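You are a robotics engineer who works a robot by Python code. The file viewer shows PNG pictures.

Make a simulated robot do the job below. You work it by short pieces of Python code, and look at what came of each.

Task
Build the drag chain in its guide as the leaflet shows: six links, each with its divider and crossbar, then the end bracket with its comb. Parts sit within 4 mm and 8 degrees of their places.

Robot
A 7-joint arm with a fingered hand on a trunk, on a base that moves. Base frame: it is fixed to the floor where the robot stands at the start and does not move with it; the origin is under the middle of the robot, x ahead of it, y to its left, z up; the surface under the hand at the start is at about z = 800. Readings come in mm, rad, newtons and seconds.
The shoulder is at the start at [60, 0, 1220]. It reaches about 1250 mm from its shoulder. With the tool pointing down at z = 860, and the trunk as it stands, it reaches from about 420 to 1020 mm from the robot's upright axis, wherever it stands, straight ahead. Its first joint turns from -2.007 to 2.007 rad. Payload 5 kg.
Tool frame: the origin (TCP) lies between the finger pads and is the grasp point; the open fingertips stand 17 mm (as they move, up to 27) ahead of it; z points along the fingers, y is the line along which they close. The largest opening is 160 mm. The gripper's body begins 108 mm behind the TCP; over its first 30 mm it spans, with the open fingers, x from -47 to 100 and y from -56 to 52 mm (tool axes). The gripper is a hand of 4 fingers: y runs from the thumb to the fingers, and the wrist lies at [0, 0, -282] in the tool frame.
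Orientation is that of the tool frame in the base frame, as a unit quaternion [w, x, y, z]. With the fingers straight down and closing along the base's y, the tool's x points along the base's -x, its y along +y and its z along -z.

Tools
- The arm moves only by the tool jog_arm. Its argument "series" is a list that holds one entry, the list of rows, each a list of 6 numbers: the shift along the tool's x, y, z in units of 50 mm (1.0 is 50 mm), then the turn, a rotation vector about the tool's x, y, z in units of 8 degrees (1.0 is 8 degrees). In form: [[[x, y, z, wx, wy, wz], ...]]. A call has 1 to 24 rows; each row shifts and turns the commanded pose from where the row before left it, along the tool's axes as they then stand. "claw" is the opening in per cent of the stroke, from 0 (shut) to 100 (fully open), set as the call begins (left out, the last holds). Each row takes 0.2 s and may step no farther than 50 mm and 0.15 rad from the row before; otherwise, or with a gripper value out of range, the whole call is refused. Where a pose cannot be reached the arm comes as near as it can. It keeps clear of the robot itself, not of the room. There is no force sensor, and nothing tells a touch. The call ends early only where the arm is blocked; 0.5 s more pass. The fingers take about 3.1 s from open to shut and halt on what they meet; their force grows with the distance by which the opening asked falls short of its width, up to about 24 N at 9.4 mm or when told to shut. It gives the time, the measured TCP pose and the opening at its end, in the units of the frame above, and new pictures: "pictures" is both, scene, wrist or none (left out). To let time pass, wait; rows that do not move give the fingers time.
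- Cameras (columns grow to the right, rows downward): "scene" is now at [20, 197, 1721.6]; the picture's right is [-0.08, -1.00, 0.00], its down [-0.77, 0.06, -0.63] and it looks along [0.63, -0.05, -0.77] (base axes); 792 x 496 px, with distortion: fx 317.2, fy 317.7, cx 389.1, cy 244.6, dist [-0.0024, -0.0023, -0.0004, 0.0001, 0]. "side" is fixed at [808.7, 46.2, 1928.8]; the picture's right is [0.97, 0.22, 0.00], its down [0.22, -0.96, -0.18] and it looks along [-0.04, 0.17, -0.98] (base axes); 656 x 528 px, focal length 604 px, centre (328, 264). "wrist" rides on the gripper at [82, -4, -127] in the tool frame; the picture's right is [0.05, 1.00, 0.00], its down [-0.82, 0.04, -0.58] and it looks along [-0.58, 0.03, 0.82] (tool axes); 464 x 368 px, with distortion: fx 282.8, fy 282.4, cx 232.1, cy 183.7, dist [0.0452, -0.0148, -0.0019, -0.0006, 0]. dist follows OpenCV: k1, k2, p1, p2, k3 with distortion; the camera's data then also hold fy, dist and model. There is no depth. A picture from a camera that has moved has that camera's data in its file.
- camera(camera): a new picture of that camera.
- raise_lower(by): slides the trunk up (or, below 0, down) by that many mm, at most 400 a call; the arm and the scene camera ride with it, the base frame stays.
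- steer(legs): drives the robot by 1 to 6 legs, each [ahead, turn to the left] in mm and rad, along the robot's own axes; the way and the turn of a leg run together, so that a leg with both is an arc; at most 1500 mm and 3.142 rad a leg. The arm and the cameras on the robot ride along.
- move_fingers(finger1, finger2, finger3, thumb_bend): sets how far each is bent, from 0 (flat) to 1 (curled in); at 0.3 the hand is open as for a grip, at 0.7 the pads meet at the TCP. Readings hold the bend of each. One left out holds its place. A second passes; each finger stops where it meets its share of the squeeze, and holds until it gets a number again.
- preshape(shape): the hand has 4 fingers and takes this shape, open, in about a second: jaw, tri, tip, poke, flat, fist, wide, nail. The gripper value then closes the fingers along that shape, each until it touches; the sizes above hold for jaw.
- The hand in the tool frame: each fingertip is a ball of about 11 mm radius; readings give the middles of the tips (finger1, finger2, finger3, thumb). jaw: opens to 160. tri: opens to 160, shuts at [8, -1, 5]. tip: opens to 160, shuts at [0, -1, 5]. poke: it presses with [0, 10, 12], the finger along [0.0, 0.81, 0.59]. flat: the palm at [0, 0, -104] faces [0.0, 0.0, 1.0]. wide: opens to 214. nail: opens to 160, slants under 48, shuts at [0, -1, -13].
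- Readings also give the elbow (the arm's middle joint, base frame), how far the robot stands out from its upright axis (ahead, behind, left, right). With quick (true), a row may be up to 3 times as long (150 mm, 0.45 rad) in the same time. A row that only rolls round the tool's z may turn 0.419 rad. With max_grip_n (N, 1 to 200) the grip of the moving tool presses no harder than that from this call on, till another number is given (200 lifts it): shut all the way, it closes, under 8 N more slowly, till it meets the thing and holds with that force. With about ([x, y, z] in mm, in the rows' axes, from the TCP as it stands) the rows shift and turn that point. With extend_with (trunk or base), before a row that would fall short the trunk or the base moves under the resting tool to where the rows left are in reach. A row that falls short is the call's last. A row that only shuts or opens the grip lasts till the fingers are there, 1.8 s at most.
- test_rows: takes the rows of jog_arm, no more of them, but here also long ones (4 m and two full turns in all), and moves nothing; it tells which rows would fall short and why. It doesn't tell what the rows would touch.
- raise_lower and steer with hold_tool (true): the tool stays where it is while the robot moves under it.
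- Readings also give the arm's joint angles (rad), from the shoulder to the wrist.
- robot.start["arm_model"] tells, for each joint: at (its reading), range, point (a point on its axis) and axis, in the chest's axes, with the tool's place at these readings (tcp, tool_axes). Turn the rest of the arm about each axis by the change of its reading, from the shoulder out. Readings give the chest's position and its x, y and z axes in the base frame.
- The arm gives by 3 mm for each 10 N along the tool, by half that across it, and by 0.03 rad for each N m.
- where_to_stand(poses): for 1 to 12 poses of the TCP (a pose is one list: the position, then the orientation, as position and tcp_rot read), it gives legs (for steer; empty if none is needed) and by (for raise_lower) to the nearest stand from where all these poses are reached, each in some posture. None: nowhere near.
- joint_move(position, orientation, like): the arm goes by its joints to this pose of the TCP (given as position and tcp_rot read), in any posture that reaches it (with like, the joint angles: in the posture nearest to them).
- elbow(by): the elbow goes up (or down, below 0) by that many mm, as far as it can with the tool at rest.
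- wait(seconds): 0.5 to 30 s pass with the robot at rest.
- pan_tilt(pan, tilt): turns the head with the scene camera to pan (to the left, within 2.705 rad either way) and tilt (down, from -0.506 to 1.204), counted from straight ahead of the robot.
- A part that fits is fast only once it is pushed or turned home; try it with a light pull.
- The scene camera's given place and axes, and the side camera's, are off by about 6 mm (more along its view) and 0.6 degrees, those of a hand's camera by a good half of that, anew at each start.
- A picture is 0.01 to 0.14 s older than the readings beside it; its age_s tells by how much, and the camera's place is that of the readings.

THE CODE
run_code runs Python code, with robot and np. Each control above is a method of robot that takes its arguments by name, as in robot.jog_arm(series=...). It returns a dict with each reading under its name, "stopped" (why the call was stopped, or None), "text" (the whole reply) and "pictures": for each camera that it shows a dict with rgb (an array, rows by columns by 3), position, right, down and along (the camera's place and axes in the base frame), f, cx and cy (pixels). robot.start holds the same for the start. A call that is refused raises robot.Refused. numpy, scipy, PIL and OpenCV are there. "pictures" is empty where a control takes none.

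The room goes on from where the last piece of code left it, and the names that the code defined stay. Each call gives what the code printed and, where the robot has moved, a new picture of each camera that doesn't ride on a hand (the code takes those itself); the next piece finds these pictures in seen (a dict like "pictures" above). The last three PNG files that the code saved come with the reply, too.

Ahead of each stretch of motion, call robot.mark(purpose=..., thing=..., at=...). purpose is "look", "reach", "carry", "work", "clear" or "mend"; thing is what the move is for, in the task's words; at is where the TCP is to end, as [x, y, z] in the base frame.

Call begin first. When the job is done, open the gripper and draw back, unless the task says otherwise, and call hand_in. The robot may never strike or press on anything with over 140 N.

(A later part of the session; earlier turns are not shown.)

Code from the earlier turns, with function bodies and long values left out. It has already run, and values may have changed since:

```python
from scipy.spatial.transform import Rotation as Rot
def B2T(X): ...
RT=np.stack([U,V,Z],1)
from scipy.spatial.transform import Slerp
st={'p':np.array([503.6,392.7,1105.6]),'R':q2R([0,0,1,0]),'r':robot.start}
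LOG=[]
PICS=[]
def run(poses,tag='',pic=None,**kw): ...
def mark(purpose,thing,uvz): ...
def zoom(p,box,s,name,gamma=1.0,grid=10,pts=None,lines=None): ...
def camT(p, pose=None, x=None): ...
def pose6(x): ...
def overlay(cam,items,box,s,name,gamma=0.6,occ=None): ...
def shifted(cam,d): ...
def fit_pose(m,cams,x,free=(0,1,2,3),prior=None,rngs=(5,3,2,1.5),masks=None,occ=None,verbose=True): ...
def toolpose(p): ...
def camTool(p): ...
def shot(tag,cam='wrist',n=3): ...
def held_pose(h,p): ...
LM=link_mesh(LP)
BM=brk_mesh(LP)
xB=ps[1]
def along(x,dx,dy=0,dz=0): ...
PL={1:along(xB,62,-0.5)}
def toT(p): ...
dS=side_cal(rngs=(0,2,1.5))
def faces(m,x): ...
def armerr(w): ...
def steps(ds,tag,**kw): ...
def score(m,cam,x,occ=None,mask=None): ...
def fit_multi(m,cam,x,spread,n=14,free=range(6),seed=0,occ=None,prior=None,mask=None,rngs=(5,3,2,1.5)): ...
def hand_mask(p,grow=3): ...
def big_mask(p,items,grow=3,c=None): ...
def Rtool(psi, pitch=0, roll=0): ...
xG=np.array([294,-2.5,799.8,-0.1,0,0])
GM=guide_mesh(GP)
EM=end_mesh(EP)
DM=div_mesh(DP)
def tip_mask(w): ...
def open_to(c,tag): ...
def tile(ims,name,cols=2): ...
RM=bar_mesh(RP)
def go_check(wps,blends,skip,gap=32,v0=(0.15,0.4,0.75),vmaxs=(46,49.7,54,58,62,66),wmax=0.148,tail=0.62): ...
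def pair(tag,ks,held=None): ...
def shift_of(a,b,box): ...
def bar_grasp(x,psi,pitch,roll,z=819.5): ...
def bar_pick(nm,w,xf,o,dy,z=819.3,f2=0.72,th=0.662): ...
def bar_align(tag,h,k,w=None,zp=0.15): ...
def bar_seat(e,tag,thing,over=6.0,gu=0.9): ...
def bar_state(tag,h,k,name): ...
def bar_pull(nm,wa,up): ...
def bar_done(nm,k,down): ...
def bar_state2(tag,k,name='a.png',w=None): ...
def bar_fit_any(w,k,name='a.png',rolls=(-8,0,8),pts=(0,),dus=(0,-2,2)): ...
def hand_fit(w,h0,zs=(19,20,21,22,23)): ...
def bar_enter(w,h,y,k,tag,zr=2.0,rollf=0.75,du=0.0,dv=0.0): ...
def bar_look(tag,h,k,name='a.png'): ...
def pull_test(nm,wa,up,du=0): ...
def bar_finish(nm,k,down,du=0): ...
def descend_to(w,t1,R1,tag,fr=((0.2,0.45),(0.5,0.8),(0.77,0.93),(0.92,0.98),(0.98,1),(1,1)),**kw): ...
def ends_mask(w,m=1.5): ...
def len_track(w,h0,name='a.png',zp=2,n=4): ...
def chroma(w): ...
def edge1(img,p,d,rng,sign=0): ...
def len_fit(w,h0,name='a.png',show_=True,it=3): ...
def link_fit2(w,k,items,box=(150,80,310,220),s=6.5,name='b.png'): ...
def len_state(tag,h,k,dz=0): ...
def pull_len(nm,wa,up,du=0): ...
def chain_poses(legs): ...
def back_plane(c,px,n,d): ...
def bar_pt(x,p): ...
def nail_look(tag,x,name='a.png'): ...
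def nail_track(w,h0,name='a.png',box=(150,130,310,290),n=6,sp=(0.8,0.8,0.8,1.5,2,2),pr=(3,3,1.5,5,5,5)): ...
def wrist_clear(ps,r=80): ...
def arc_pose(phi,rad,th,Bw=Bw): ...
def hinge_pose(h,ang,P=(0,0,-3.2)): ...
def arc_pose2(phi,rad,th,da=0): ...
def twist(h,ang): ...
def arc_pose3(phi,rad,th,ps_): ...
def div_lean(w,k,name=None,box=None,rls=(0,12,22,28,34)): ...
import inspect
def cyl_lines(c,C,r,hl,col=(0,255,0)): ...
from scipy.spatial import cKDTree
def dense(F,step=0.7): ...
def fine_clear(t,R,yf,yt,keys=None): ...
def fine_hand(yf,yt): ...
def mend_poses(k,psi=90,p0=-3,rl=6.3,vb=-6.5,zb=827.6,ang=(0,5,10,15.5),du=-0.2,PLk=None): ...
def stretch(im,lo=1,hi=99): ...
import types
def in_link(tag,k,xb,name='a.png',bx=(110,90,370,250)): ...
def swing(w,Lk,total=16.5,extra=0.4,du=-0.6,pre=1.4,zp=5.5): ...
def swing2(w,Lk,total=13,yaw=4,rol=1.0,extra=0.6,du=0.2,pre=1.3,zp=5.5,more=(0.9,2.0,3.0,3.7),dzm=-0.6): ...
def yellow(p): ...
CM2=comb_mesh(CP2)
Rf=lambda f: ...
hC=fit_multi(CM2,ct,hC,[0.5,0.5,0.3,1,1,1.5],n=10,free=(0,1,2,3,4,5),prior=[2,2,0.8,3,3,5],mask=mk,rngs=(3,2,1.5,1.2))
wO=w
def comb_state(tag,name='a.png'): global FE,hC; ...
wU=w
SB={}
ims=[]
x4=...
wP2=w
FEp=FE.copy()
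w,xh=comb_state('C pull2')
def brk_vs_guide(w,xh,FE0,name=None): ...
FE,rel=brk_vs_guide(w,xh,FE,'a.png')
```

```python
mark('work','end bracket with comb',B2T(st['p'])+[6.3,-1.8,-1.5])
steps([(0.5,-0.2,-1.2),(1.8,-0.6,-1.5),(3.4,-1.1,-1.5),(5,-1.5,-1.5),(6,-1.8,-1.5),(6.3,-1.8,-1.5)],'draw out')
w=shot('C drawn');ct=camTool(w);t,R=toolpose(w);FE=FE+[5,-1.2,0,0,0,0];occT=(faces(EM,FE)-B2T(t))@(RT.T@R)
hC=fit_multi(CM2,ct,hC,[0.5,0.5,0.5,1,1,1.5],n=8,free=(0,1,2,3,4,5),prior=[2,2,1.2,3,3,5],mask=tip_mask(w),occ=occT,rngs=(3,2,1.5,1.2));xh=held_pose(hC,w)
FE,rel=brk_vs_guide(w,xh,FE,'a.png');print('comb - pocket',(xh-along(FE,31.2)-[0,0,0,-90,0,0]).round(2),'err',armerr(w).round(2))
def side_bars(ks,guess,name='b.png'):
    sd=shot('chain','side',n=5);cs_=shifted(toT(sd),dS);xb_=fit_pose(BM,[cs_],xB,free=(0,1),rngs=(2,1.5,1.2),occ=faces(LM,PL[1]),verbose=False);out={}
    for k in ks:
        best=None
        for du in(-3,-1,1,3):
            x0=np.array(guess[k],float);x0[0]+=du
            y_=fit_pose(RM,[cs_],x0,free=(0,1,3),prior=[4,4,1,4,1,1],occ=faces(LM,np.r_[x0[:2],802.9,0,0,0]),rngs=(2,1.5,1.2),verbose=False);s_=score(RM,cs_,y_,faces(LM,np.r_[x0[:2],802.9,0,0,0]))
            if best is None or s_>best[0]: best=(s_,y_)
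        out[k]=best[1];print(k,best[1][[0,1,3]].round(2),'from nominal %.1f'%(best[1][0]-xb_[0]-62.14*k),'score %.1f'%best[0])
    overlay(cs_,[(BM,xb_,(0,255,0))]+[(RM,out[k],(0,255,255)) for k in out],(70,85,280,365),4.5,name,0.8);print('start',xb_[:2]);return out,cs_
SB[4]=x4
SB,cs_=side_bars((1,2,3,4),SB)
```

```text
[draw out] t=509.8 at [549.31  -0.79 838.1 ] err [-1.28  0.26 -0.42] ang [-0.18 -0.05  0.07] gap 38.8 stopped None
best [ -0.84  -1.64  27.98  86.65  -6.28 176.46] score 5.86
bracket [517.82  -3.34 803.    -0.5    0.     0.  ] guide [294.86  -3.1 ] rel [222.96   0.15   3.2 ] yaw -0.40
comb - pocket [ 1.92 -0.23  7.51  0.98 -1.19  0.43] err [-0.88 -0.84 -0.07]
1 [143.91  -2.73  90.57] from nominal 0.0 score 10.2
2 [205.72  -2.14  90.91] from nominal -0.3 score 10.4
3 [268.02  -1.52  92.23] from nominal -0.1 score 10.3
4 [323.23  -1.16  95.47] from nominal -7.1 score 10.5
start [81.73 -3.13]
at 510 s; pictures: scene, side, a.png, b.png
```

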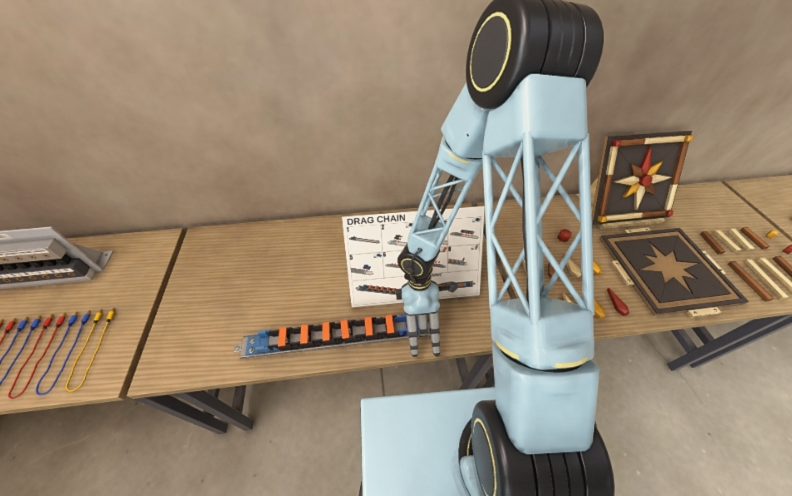

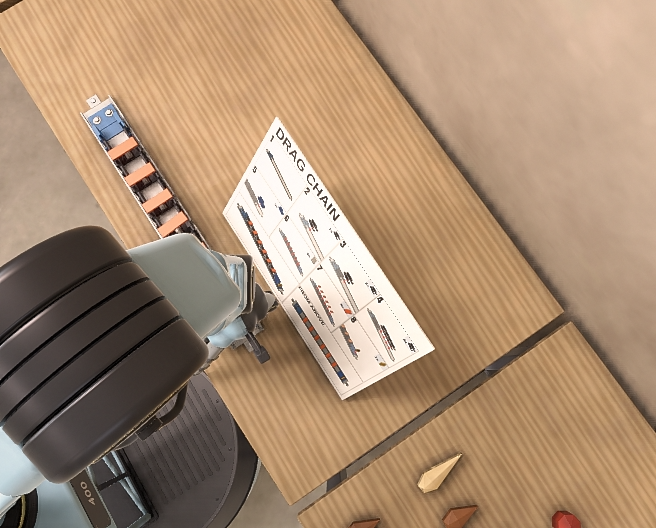

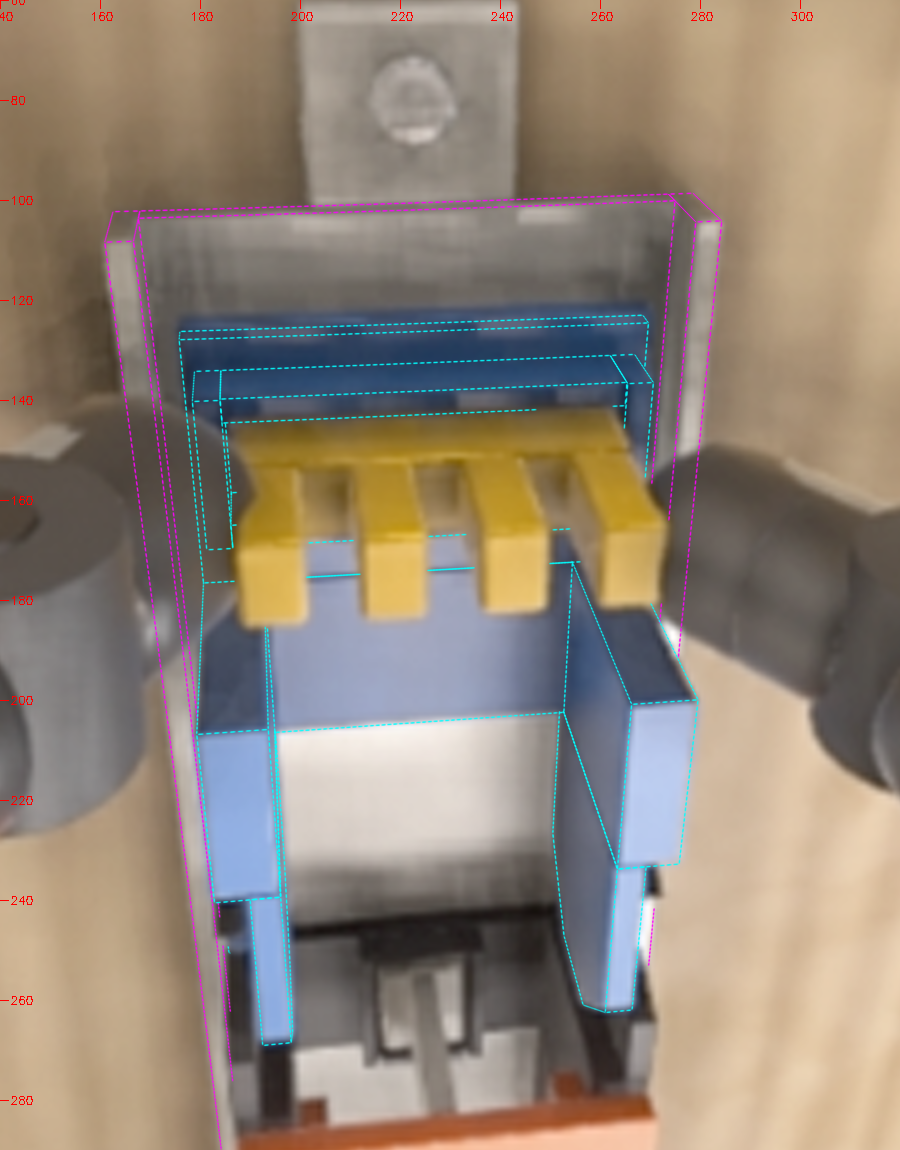

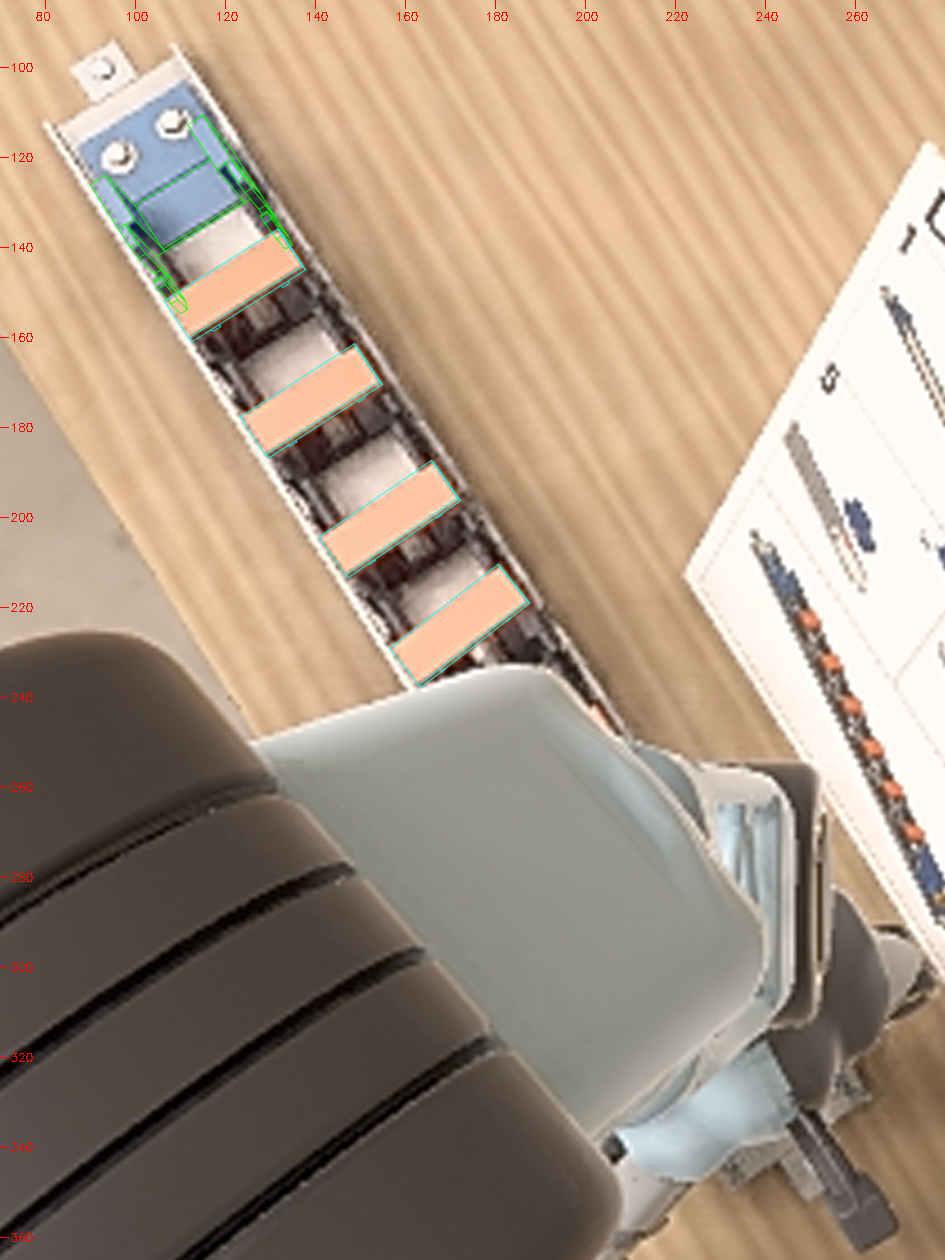

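```python
mark('work','end bracket with comb',B2T(st['p'])+[-3.2,0,-0.8])
steps([(-0.8,0,0),(-2,0,0),(-3.0,0,-0.2),(-3.3,0,-0.6),(-3.2,0,-0.9)],'mid-play')
w=shot('C mid');ct=camTool(w);t,R=toolpose(w);FE=FE+[-3,0,0,0,0,0];occT=(faces(EM,FE)-B2T(t))@(RT.T@R)
hC=fit_multi(CM2,ct,hC,[0.5,0.5,0.5,1,1,1.5],n=8,free=(0,1,2,3,4,5),prior=[2,2,1.2,3,3,5],mask=tip_mask(w),occ=occT,rngs=(3,2,1.5,1.2));xh=held_pose(hC,w)
FE,rel=brk_vs_guide(w,xh,FE,'a.png');print('comb - pocket',(xh-along(FE,31.2)-[0,0,0,-90,0,0]).round(2),'err',armerr(w).round(2))
if 218.7<rel[0]<221.2 and armerr(w)[2]<1.5:
    mark('clear','comb',B2T(st['p']))
    open_to(36,'C open');print(st['r']['fingertips'],st['r']['bend'])
    w=shot('C open');c=camT(w)
    xCf=fit_multi(CM2,c,xh,[0.5,0.5,0.5,1,1,1.5],n=8,free=(0,1,2,3,4,5),prior=[2,2,1.0,3,3,5],mask=tip_mask(w),occ=faces(EM,FE),rngs=(3,2,1.5,1.2))
    FE,rel=brk_vs_guide(w,xCf,FE);print('comb - pocket',(xCf-along(FE,31.2)-[0,0,0,-90,0,0]).round(2),'err',armerr(w).round(2))
    zoom(w,(120,60,340,368),4,'a.png',0.65,20)
```

```text
[mid-play] t=511.0 at [545.24  -1.86 837.  ] err [-2.15 -0.82 -0.62] ang [-0.21  0.05 -0.04] gap 38.8 stopped None
best [ -1.    -1.73  28.1   87.52  -6.57 176.33] score 5.92
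bracket [514.13  -3.85 803.    -0.64   0.     0.  ] guide [294.99  -3.09] rel [219.14  -0.38   3.2 ] yaw -0.54
comb - pocket [ 1.42 -0.2   6.16  0.24 -0.83  0.39] err [-1.7  -1.49 -0.37]
[C open] t=512.9 at [545.67  -1.74 836.2 ] err [-1.72 -0.69 -1.42] ang [-0.21  0.05 -0.04] gap 57.4 stopped None
[[29.7, 124.0, -14.9], [-0.3, 39.9, 6.8], [-30.0, 123.9, -14.7], [0.4, -41.6, 4.5]] [0.02, 0.55, 0.02, 0.56]
best [547.57  -3.84 809.83 -90.71  -0.02   0.25] score 6.29
bracket [514.75  -3.78 803.    -0.57   0.     0.  ] guide [295.29  -2.94] rel [219.46  -0.45   3.2 ] yaw -0.47
comb - pocket [ 1.63  0.25  6.83 -0.14 -0.02  0.25] err [-0.62 -1.29 -0.96]
at 513 s; pictures: scene, side, a.png
```

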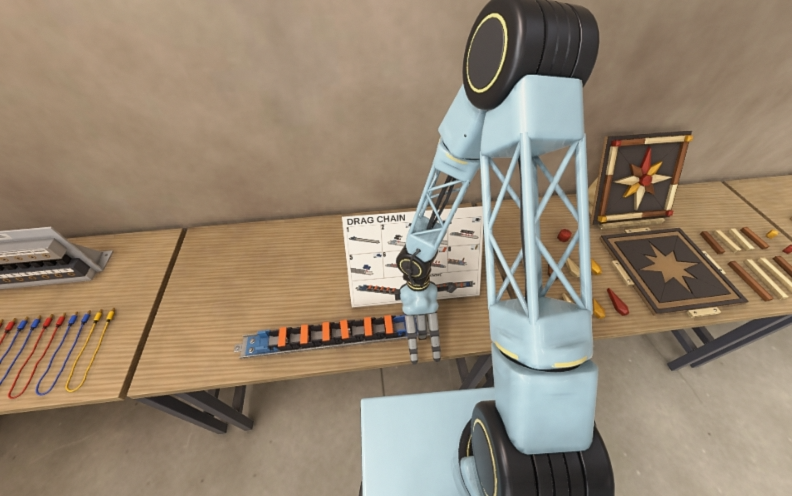

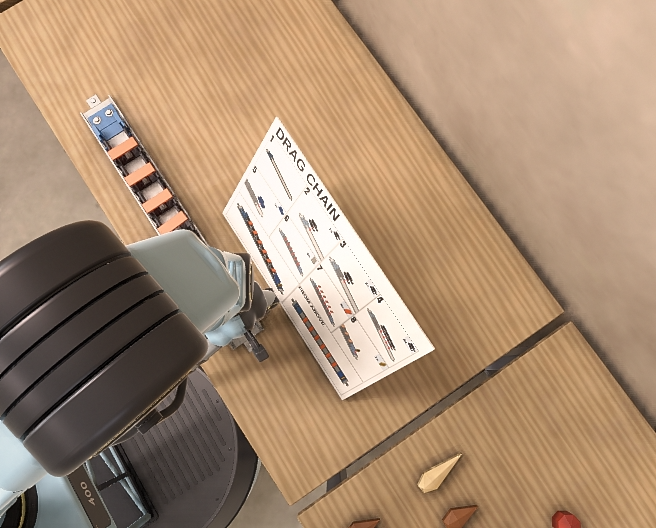

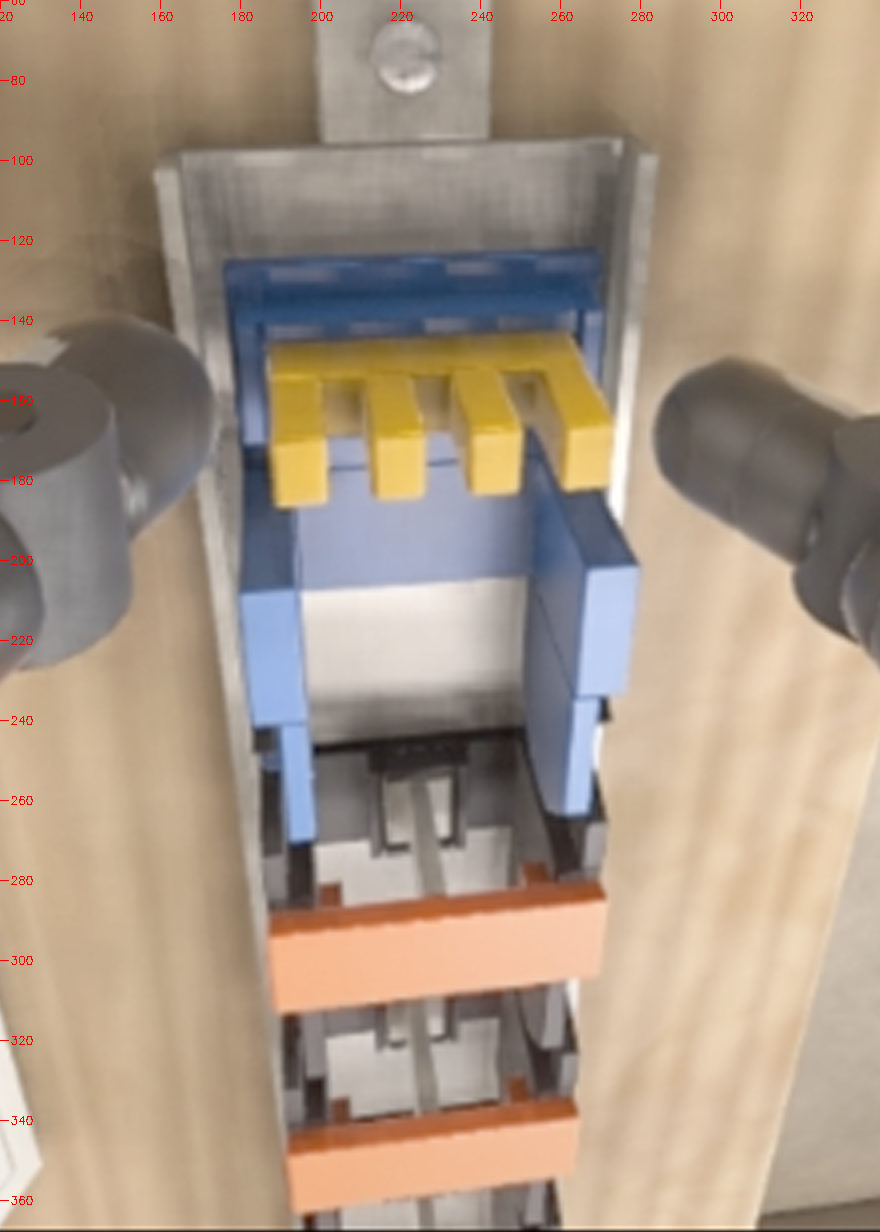

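```python
wCo=w
for e in LOG[120:228]:
    r_=e['r'];t_=e['tag']
    if t_[:1]=='B' or 'bar' in t_:
        p=B2T(e['cp']);a=B2T(np.array(r_['position']));Rt=RT.T@e['cR']
        print('%-14s t%.0f cmd %s err %s psi %.0f zax %s tips %s %s idle %.2f'%(t_,r_['time'],p.round(1),(a-p).round(1),np.degrees(np.arctan2(Rt[1,0],Rt[0,0])),Rt[:2,2].round(2),r_['fingertips'][1][1],r_['fingertips'][3][1],r_['bend'][0]))
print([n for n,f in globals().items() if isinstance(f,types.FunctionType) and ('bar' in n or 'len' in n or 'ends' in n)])
```

```text
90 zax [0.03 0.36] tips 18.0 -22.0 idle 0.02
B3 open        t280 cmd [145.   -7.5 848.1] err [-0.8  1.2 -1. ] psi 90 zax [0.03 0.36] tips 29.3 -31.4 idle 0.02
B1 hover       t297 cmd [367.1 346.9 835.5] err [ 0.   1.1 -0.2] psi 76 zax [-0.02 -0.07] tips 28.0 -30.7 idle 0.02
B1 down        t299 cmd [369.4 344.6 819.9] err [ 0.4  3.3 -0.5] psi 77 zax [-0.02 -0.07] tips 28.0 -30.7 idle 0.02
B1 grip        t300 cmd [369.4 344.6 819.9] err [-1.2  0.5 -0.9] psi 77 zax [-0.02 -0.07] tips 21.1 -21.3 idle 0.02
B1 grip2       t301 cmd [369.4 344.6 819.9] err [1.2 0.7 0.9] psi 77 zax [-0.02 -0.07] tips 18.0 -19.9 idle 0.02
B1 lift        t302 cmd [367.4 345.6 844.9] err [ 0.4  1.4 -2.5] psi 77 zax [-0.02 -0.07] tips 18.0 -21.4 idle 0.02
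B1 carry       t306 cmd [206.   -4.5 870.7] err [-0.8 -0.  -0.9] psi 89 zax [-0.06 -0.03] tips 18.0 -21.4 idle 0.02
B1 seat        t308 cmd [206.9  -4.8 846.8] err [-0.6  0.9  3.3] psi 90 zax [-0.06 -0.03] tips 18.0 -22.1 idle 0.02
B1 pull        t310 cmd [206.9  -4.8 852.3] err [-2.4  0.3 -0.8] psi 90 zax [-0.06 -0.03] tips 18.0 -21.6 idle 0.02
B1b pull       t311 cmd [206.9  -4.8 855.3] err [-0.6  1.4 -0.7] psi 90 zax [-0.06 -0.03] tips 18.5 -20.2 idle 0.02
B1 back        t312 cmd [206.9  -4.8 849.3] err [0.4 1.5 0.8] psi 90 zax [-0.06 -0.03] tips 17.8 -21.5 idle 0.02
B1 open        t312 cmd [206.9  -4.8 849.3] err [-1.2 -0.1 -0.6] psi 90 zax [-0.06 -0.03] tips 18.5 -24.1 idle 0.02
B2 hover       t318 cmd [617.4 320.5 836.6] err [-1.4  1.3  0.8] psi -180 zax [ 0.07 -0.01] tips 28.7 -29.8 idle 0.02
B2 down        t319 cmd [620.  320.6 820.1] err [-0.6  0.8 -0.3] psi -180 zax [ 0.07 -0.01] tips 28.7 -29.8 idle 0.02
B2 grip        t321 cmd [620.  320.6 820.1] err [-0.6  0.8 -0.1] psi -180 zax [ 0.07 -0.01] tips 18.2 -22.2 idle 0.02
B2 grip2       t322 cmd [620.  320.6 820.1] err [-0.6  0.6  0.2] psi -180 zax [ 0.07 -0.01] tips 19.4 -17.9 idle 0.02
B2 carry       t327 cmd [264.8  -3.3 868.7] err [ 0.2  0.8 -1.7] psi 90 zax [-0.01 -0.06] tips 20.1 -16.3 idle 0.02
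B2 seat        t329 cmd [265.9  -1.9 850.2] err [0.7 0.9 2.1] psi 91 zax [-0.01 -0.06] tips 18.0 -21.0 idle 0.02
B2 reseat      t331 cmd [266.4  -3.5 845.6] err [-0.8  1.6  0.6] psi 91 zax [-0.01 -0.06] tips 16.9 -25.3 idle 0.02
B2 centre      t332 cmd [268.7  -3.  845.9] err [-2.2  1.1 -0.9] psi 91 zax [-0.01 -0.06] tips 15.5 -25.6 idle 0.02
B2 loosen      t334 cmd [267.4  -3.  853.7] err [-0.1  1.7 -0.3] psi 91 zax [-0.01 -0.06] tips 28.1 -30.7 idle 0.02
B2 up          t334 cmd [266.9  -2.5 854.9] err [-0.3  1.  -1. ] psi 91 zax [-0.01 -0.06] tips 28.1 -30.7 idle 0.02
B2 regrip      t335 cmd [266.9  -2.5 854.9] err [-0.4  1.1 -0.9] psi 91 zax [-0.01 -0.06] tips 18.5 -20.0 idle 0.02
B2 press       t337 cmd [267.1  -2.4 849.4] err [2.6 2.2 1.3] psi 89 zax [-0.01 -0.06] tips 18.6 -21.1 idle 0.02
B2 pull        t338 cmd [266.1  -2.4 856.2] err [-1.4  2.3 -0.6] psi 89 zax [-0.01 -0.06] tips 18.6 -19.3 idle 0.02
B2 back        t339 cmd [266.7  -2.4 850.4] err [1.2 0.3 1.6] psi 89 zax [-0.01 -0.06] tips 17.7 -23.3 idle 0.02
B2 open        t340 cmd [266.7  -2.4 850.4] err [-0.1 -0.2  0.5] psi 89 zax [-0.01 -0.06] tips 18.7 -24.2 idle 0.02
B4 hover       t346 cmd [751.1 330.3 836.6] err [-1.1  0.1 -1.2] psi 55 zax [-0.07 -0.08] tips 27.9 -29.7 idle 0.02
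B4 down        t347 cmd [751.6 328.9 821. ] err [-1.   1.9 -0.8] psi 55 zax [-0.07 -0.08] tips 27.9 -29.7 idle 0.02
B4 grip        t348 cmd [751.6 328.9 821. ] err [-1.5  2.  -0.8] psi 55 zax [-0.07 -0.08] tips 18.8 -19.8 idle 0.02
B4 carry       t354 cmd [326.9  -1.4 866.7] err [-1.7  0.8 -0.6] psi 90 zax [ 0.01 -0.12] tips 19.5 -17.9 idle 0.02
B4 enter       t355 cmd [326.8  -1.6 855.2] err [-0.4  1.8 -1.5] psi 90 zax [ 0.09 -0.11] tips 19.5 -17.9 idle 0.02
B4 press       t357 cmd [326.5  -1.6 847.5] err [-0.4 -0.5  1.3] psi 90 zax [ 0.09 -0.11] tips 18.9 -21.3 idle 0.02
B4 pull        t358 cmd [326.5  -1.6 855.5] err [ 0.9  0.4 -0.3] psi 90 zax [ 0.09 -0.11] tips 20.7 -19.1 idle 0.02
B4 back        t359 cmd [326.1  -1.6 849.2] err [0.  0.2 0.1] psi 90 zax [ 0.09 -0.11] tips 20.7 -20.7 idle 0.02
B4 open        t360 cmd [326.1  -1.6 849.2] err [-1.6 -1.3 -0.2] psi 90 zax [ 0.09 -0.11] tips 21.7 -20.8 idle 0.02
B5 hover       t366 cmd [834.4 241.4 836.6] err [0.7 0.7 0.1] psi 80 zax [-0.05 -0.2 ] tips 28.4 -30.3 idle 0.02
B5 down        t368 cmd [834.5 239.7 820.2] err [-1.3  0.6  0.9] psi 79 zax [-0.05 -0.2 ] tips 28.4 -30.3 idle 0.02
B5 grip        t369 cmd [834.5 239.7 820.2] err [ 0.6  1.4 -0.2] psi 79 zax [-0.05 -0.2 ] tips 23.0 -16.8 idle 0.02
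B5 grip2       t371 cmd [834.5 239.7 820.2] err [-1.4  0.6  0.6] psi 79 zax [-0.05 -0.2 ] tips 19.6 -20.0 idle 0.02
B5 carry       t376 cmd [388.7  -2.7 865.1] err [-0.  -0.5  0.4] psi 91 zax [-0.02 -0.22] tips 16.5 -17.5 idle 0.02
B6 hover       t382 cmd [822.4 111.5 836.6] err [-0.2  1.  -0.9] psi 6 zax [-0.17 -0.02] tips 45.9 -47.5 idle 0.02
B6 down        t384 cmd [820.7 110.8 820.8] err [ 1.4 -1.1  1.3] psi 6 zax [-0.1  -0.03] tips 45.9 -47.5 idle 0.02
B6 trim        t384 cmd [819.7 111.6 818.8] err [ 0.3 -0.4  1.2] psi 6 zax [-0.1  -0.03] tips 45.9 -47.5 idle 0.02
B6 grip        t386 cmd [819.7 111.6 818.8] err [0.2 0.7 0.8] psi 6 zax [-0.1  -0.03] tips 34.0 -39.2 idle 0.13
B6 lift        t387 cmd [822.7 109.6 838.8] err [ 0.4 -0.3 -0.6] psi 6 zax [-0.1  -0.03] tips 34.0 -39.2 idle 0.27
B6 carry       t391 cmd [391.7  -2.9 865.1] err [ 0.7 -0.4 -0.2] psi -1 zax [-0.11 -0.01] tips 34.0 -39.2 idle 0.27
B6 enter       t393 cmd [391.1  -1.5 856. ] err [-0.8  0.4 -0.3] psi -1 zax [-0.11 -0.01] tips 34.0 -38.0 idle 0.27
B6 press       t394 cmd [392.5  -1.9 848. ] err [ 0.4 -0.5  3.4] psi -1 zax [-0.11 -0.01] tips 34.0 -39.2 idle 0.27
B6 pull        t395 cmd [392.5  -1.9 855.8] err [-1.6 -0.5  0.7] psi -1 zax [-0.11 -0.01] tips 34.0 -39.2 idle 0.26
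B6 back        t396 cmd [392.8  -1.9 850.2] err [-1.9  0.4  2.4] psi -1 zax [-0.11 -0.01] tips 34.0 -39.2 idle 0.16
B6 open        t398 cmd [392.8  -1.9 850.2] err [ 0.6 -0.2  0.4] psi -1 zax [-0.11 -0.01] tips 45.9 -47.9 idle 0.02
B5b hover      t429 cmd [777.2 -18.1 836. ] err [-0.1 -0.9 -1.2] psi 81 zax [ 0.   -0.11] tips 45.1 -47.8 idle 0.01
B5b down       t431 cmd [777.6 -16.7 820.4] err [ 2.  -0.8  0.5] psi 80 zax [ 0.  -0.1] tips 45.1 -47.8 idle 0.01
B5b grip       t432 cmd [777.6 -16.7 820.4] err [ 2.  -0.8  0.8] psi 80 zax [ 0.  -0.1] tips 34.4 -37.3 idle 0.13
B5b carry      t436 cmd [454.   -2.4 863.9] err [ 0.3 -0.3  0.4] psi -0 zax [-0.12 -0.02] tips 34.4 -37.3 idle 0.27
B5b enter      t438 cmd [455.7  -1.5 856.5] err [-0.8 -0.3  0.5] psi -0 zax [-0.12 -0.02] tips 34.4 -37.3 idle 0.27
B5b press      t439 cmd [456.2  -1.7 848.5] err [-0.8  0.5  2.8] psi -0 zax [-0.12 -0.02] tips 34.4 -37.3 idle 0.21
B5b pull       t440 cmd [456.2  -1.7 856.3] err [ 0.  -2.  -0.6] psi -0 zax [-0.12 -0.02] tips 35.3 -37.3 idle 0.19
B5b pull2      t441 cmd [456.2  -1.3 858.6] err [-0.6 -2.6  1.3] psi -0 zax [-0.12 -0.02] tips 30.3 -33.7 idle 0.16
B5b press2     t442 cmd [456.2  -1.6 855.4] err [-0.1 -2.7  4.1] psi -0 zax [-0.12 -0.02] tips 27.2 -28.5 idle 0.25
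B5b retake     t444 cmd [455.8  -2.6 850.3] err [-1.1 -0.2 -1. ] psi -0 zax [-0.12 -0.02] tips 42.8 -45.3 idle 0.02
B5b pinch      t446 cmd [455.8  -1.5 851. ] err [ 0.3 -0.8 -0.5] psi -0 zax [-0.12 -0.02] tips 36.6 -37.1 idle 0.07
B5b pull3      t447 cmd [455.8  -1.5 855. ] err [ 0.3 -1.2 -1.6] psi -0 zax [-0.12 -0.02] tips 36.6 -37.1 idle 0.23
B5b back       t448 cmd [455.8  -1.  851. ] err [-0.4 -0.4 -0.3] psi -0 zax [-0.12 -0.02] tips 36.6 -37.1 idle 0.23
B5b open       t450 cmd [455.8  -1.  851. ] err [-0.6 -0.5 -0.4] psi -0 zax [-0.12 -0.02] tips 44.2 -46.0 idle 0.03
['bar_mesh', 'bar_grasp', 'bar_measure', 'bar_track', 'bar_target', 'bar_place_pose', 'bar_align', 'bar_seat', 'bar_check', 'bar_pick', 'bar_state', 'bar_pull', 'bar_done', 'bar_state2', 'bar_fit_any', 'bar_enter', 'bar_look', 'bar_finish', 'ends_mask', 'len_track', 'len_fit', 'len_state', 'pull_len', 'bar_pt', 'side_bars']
at 513 s; pictures: none, as the robot has not moved
```

```python
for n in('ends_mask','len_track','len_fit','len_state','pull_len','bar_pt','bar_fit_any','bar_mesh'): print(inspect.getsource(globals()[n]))
for t_ in('B6 enter','B6 press','B6 pull','B5b pinch','B5b pull3'):
    print(t_,[i for i,p in enumerate(PICS) if p['tag']==t_])
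ims=[zoom([p for p in PICS if p['tag']==t_][-1],(110,90,350,250),3.2,None,0.6,20) for t_ in('B6 press','B6 pull','B5b pinch','B5b pull3')]
tile(ims,'a.png',2)
```

```text
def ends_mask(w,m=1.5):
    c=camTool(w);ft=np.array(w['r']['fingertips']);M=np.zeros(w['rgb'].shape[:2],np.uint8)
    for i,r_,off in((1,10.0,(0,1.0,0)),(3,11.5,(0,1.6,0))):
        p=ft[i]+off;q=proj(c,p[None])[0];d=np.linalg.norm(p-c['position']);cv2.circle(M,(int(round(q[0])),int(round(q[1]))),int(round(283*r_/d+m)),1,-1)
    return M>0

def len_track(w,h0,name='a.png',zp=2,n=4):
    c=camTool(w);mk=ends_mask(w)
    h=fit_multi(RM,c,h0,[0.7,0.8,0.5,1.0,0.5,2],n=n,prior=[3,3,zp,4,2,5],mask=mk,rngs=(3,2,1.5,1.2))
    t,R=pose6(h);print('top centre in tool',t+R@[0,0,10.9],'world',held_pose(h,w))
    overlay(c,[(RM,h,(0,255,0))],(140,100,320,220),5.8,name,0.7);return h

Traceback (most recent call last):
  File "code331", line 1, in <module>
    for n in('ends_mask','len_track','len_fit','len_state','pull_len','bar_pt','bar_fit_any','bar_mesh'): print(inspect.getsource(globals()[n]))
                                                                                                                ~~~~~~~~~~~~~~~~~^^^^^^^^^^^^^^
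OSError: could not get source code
at 513 s; pictures: none, as the robot has not moved
```

```python
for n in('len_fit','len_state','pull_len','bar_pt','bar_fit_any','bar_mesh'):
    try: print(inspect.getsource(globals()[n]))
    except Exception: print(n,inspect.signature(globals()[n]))
ims=[zoom([p for p in PICS if p['tag']==t_][-1],(110,90,350,250),3.2,None,0.6,20) for t_ in('B6 press','B6 pull','B5b pinch','B5b pull3')]
tile(ims,'a.png',2)
```

```text
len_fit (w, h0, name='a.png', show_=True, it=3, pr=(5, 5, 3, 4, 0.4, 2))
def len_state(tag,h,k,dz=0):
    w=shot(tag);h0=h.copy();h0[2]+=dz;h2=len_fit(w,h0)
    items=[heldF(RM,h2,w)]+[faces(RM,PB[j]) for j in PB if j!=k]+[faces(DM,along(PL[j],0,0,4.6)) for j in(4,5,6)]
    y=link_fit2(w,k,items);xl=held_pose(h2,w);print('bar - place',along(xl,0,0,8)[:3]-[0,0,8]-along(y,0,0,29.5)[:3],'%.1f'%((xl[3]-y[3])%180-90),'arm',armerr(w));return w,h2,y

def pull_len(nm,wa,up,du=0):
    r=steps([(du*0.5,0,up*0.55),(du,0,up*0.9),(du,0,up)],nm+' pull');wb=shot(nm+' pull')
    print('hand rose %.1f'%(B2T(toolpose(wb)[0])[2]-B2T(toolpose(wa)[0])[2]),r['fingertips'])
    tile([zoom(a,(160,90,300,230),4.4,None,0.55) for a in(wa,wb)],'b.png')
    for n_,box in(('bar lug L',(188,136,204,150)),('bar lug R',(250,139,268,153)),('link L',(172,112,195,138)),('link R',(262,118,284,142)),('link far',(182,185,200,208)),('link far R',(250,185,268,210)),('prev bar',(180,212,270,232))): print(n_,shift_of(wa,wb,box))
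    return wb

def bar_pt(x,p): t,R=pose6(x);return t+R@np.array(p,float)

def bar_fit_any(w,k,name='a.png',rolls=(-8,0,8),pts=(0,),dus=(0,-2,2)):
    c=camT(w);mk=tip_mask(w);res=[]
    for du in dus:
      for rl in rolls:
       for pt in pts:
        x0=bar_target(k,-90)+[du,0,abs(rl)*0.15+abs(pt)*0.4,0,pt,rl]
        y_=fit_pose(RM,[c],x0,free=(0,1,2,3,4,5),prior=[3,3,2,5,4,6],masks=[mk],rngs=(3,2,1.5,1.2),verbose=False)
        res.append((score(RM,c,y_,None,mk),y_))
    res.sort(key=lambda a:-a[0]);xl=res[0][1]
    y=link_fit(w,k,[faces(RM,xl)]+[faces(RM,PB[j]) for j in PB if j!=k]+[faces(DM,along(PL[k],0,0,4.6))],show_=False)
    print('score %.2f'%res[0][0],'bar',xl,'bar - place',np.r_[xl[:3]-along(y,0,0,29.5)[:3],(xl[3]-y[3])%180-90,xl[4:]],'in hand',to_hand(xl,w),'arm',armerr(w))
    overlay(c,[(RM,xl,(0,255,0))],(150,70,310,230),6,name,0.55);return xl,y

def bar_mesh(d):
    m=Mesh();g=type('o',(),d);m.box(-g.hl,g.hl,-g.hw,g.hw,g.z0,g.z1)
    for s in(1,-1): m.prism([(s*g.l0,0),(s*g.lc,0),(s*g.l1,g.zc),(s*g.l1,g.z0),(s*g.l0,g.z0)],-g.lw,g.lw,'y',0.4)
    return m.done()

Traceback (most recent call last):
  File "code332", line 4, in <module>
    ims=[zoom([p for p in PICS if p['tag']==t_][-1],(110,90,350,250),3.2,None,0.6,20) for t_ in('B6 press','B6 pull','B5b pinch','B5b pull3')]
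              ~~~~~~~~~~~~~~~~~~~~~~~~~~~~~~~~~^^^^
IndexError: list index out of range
at 513 s; pictures: none, as the robot has not moved
```

```python
x4=np.array([323.5,-1.3,832.6,95.3,0,0])
R4=Rtool(4.5,-6.7,1.6);Rt=RT.T@R4;g4=np.array([x4[0],x4[1],845.3])-Rt@[0,-1,5.4];print(g4)
p0=B2T(st['p']);R0=st['R'].copy();sl=Slerp([0,1],Rot.from_matrix(np.array([R0,R4])));Rf=lambda f:sl([f]).as_matrix()[0]
ps,kw,cl,fa,ok=go_check([(p0+[0,0,36],Rf(0.08)),((400,-1,877),Rf(0.8)),(g4+[0,0,22],Rf(1)),(g4+[0,0,15],R4)],[16,30,6],('chain','comb','guide end'),gap=66)
allP=np.vstack([dense(faces(EM,FE)),dense(faces(CM2,xCf))]+[dense(faces(LM,np.array([u,-1.5,803.3,0,0,0]))) for u in(268,330.5,392,453)]+[dense(faces(RM,np.array([u,-1.5,832.8,90,0,0]))) for u in(268,392,453)]+[dense(faces(RM,x4))]);kdA=cKDTree(allP)
for gp in((40,-41.6),(44.5,-46)):
    Sx=np.vstack(list(fine_hand(*gp).values()));print([round(float((kdA.query(B2T(p+Sx[:,:3]@R.T))[0]-Sx[:,3]).min()),1) for p,R in ps])
print(np.array([B2T(p) for p,R in ps]).round(0).tolist())
```

```text
[324.2   -2.1  850.69]
11 vmax 46 {'leaflet': (39.0, 0, [0.0, -66.0, -58.0]), 'table': (15.1, 0, [0.0, -46.0, 4.0])}
forearm (148.9, 0) end q [-0.22  0.7   0.42  2.31  2.38 -0.21  1.17] margin [1.73 0.96 2.13 0.16 0.47 1.67 1.83] min|j6| 0.21 max step [0.08 0.04 0.05 0.04 0.03 0.03 0.05] elbow [ 519.  -44. 1576.]
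every row is in reach
[5.7, 11.5, 18.4, 17.8, 19.3, 17.1, 16.7, 14.5, 11.3, 9.4, 8.7]
[10.2, 15.4, 20.5, 19.7, 21.2, 19.2, 18.5, 16.6, 13.7, 12.1, 11.4]
[[547.0, -1.0, 844.0], [547.0, -1.0, 862.0], [520.0, -1.0, 874.0], [476.0, -1.0, 875.0], [432.0, -1.0, 876.0], [388.0, -1.0, 876.0], [344.0, -2.0, 874.0], [328.0, -2.0, 873.0], [324.0, -2.0, 869.0], [324.0, -2.0, 867.0], [324.0, -2.0, 866.0]]
at 513 s; pictures: scene, side
```

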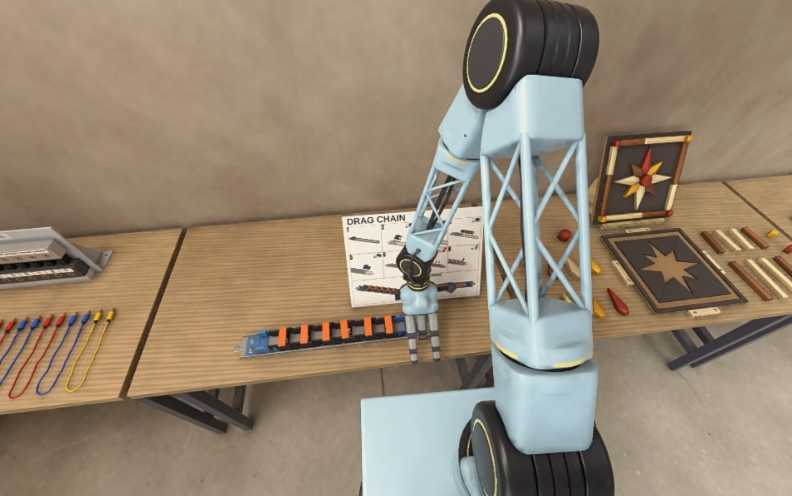

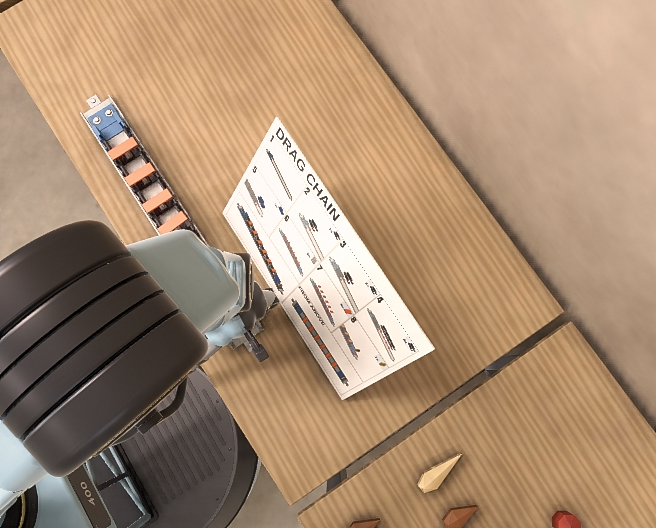

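```python
mark('mend','crossbar of link 4',g4)
run(ps,'to bar 4',claw=42,max_grip_n=6)
def bar4_state(tag,xb0,L0,name='a.png',full=True):
    w=shot(tag);c=camT(w);hm=hand_mask(w)&~big_mask(w,[faces(RM,xb0)],1,c)|tip_mask(w)
    best=[]
    for dz,pt in((0,0),(1.2,2),(1.2,-2),(0.6,0)):
        for du in(-0.8,0.8):
            x0=xb0+[du,0,dz,0,pt,0];y_=fit_pose(RM,[c],x0,free=(0,1,2,3,4,5) if full else (0,1,2,3),prior=[3,3,1.5,4,3,3],masks=[hm],occ=faces(LM,L0),rngs=(3,2,1.5,1.2),verbose=False);best.append((score(RM,c,y_,faces(LM,L0),hm),y_))
    best.sort(key=lambda a:-a[0]);xb=best[0][1]
    occ=np.vstack([faces(RM,xb)]+[faces(LM,along(L0,d)) for d in(-62,62)]+[faces(RM,np.r_[along(L0,d,0,29.5)[:3],90,0,0]) for d in(-62,62)]+[faces(DM,along(L0,0,0,4.6))])
    Lk=fit_multi(LM,c,L0,[1,0.7,0.3,0.3,0,0],n=8,free=(0,1,2,3),prior=[3,3,0.7,0.7,1,1],occ=occ,mask=hand_mask(w),rngs=(2.5,1.5,1.2))
    print('bar',xb,'score %.1f'%best[0][0],'\nbar - place',np.r_[along(xb,0,0,8)[:3]-along(Lk,0,0,37.5)[:3],xb[3]-Lk[3]-90,xb[4:]].round(2),'err',armerr(w).round(1),'tcp',B2T(toolpose(w)[0]).round(1),w['r']['fingertips'][1],w['r']['fingertips'][3])
    overlay(c,[(RM,xb,(0,255,0)),(LM,Lk,(0,255,255))],(145,80,315,240),7,name,0.55,occ=np.vstack([occ,faces(LM,Lk)]));return w,xb,Lk
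w,xb,L4=bar4_state('R4 hover',x4,np.array([330.5,-1.3,803.2,0,0,0]))
zoom(w,(100,0,360,368),3.2,'b.png',0.6,20);
```

```text
[to bar 4] t=515.6 at [324.68  -3.55 863.2 ] err [ 0.48 -1.45 -2.49] ang [-0.29  0.03  0.02] gap 66.8 stopped None
best [330.39  -2.18 801.73  -0.69   0.     0.  ] score 6.41
bar [321.86  -2.54 830.14  94.38   0.49  -0.56] score 8.9 
bar - place [-8.61 -0.29 -1.08  5.08  0.49 -0.56] err [ 0.3 -1.6 -2.3] tcp [324.4  -3.7 863.4] [-0.3, 44.1, 6.6] [0.1, -45.8, 3.9]
at 516 s; pictures: scene, side, a.png, b.png
```

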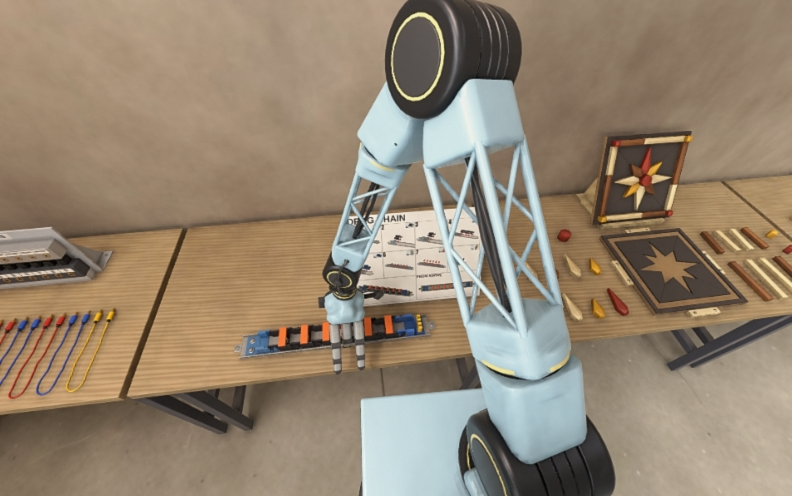

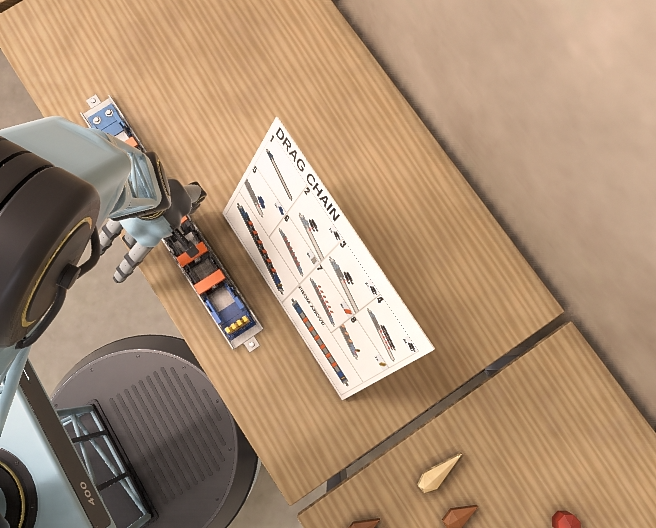

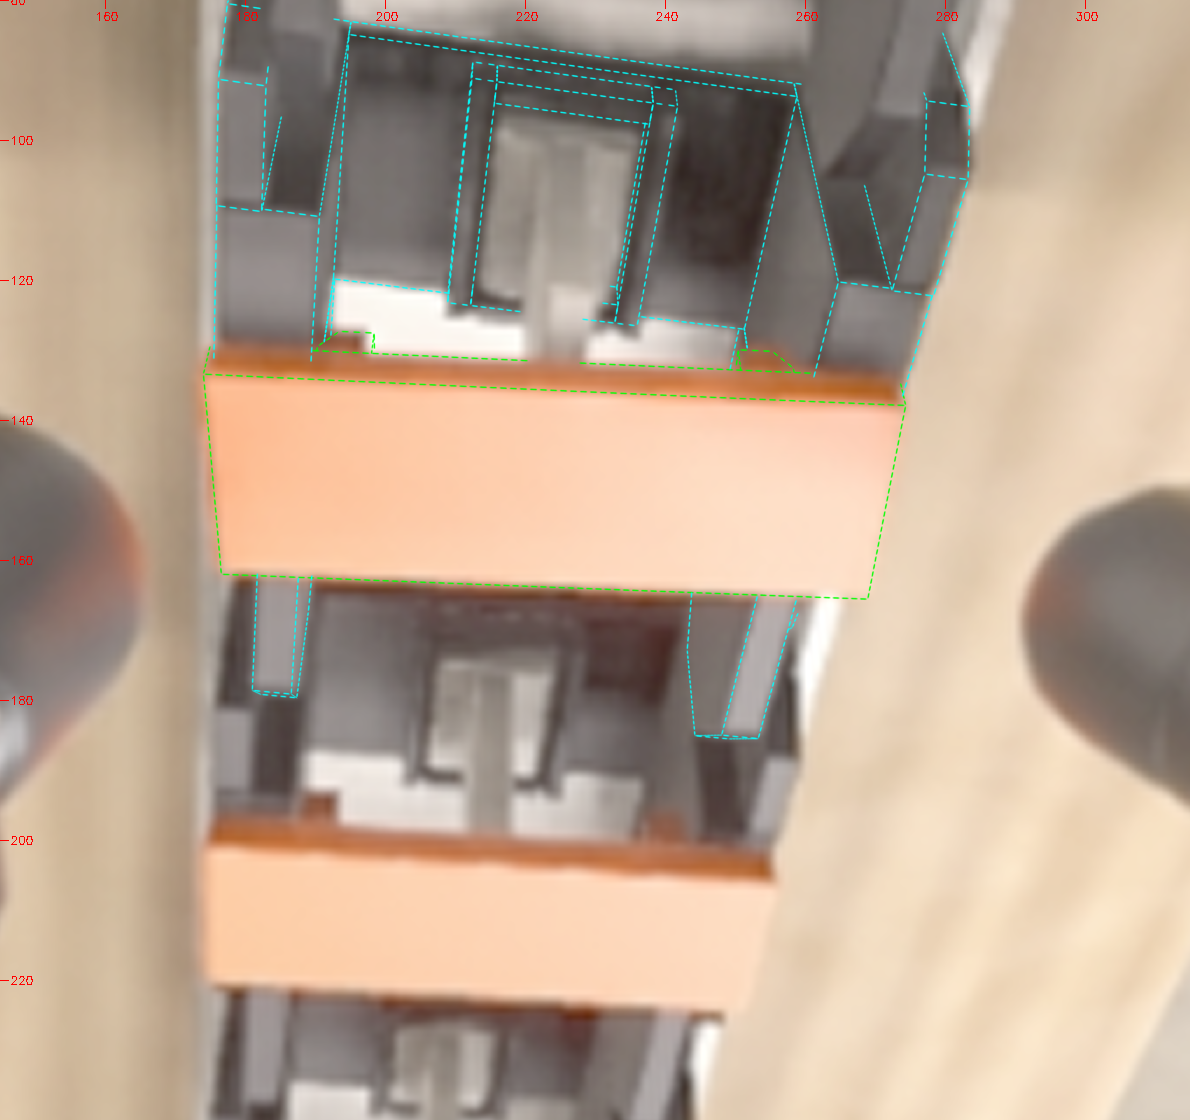

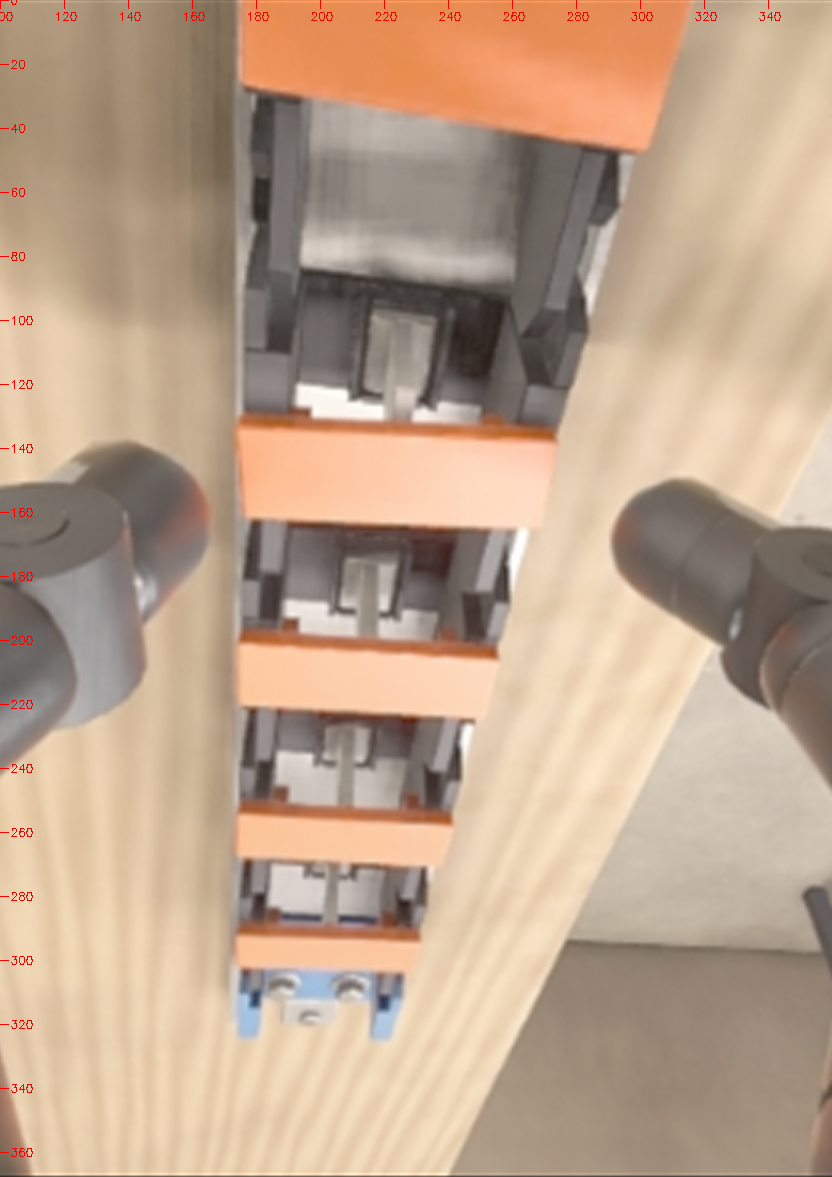

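```python
w4h=w;mark('mend','crossbar of link 4',B2T(st['p'])+[-1.2,0.2,-14.4])
steps([(-0.6,0.1,-3),(-1.1,0.2,-7.5),(-1.2,0.2,-11.5),(-1.2,0.2,-13.6),(-1.2,0.2,-14.4)],'R4 down')
xb0=xb+[0.9,0,1.0,0,0,0];xb0[4:]=0
w,xb,L4=bar4_state('R4 down',xb0,L4)
t,R=toolpose(w);tb,Rb=pose6(xb)
for ft in([0,37,6.5],[0,-39,4.3]): print('tip in bar',(Rb.T@(B2T(t+R@ft)-tb)).round(1),'over link',(B2T(t+R@ft)[2]-L4[2]).round(1))
```

```text
[R4 down] t=517.0 at [320.76  -2.29 849.1 ] err [-2.24 -0.4  -2.19] ang [-0.49 -0.06  0.15] gap 66.8 stopped None
best [330.65  -2.05 802.23  -0.65   0.     0.  ] score 5.89
bar [321.71  -2.3  831.34  93.61  -0.74  -0.91] score 8.2 
bar - place [-9.06 -0.36 -0.39  4.26 -0.74 -0.91] err [-1.4 -0.5 -1.6] tcp [321.6  -2.4 849.7] [-0.3, 44.1, 6.6] [0.1, -45.8, 3.9]
tip in bar [-37.1  -0.   13.6] over link 42.2
tip in bar [38.9  1.2 12.2] over link 41.8
at 517 s; pictures: scene, side, a.png
```

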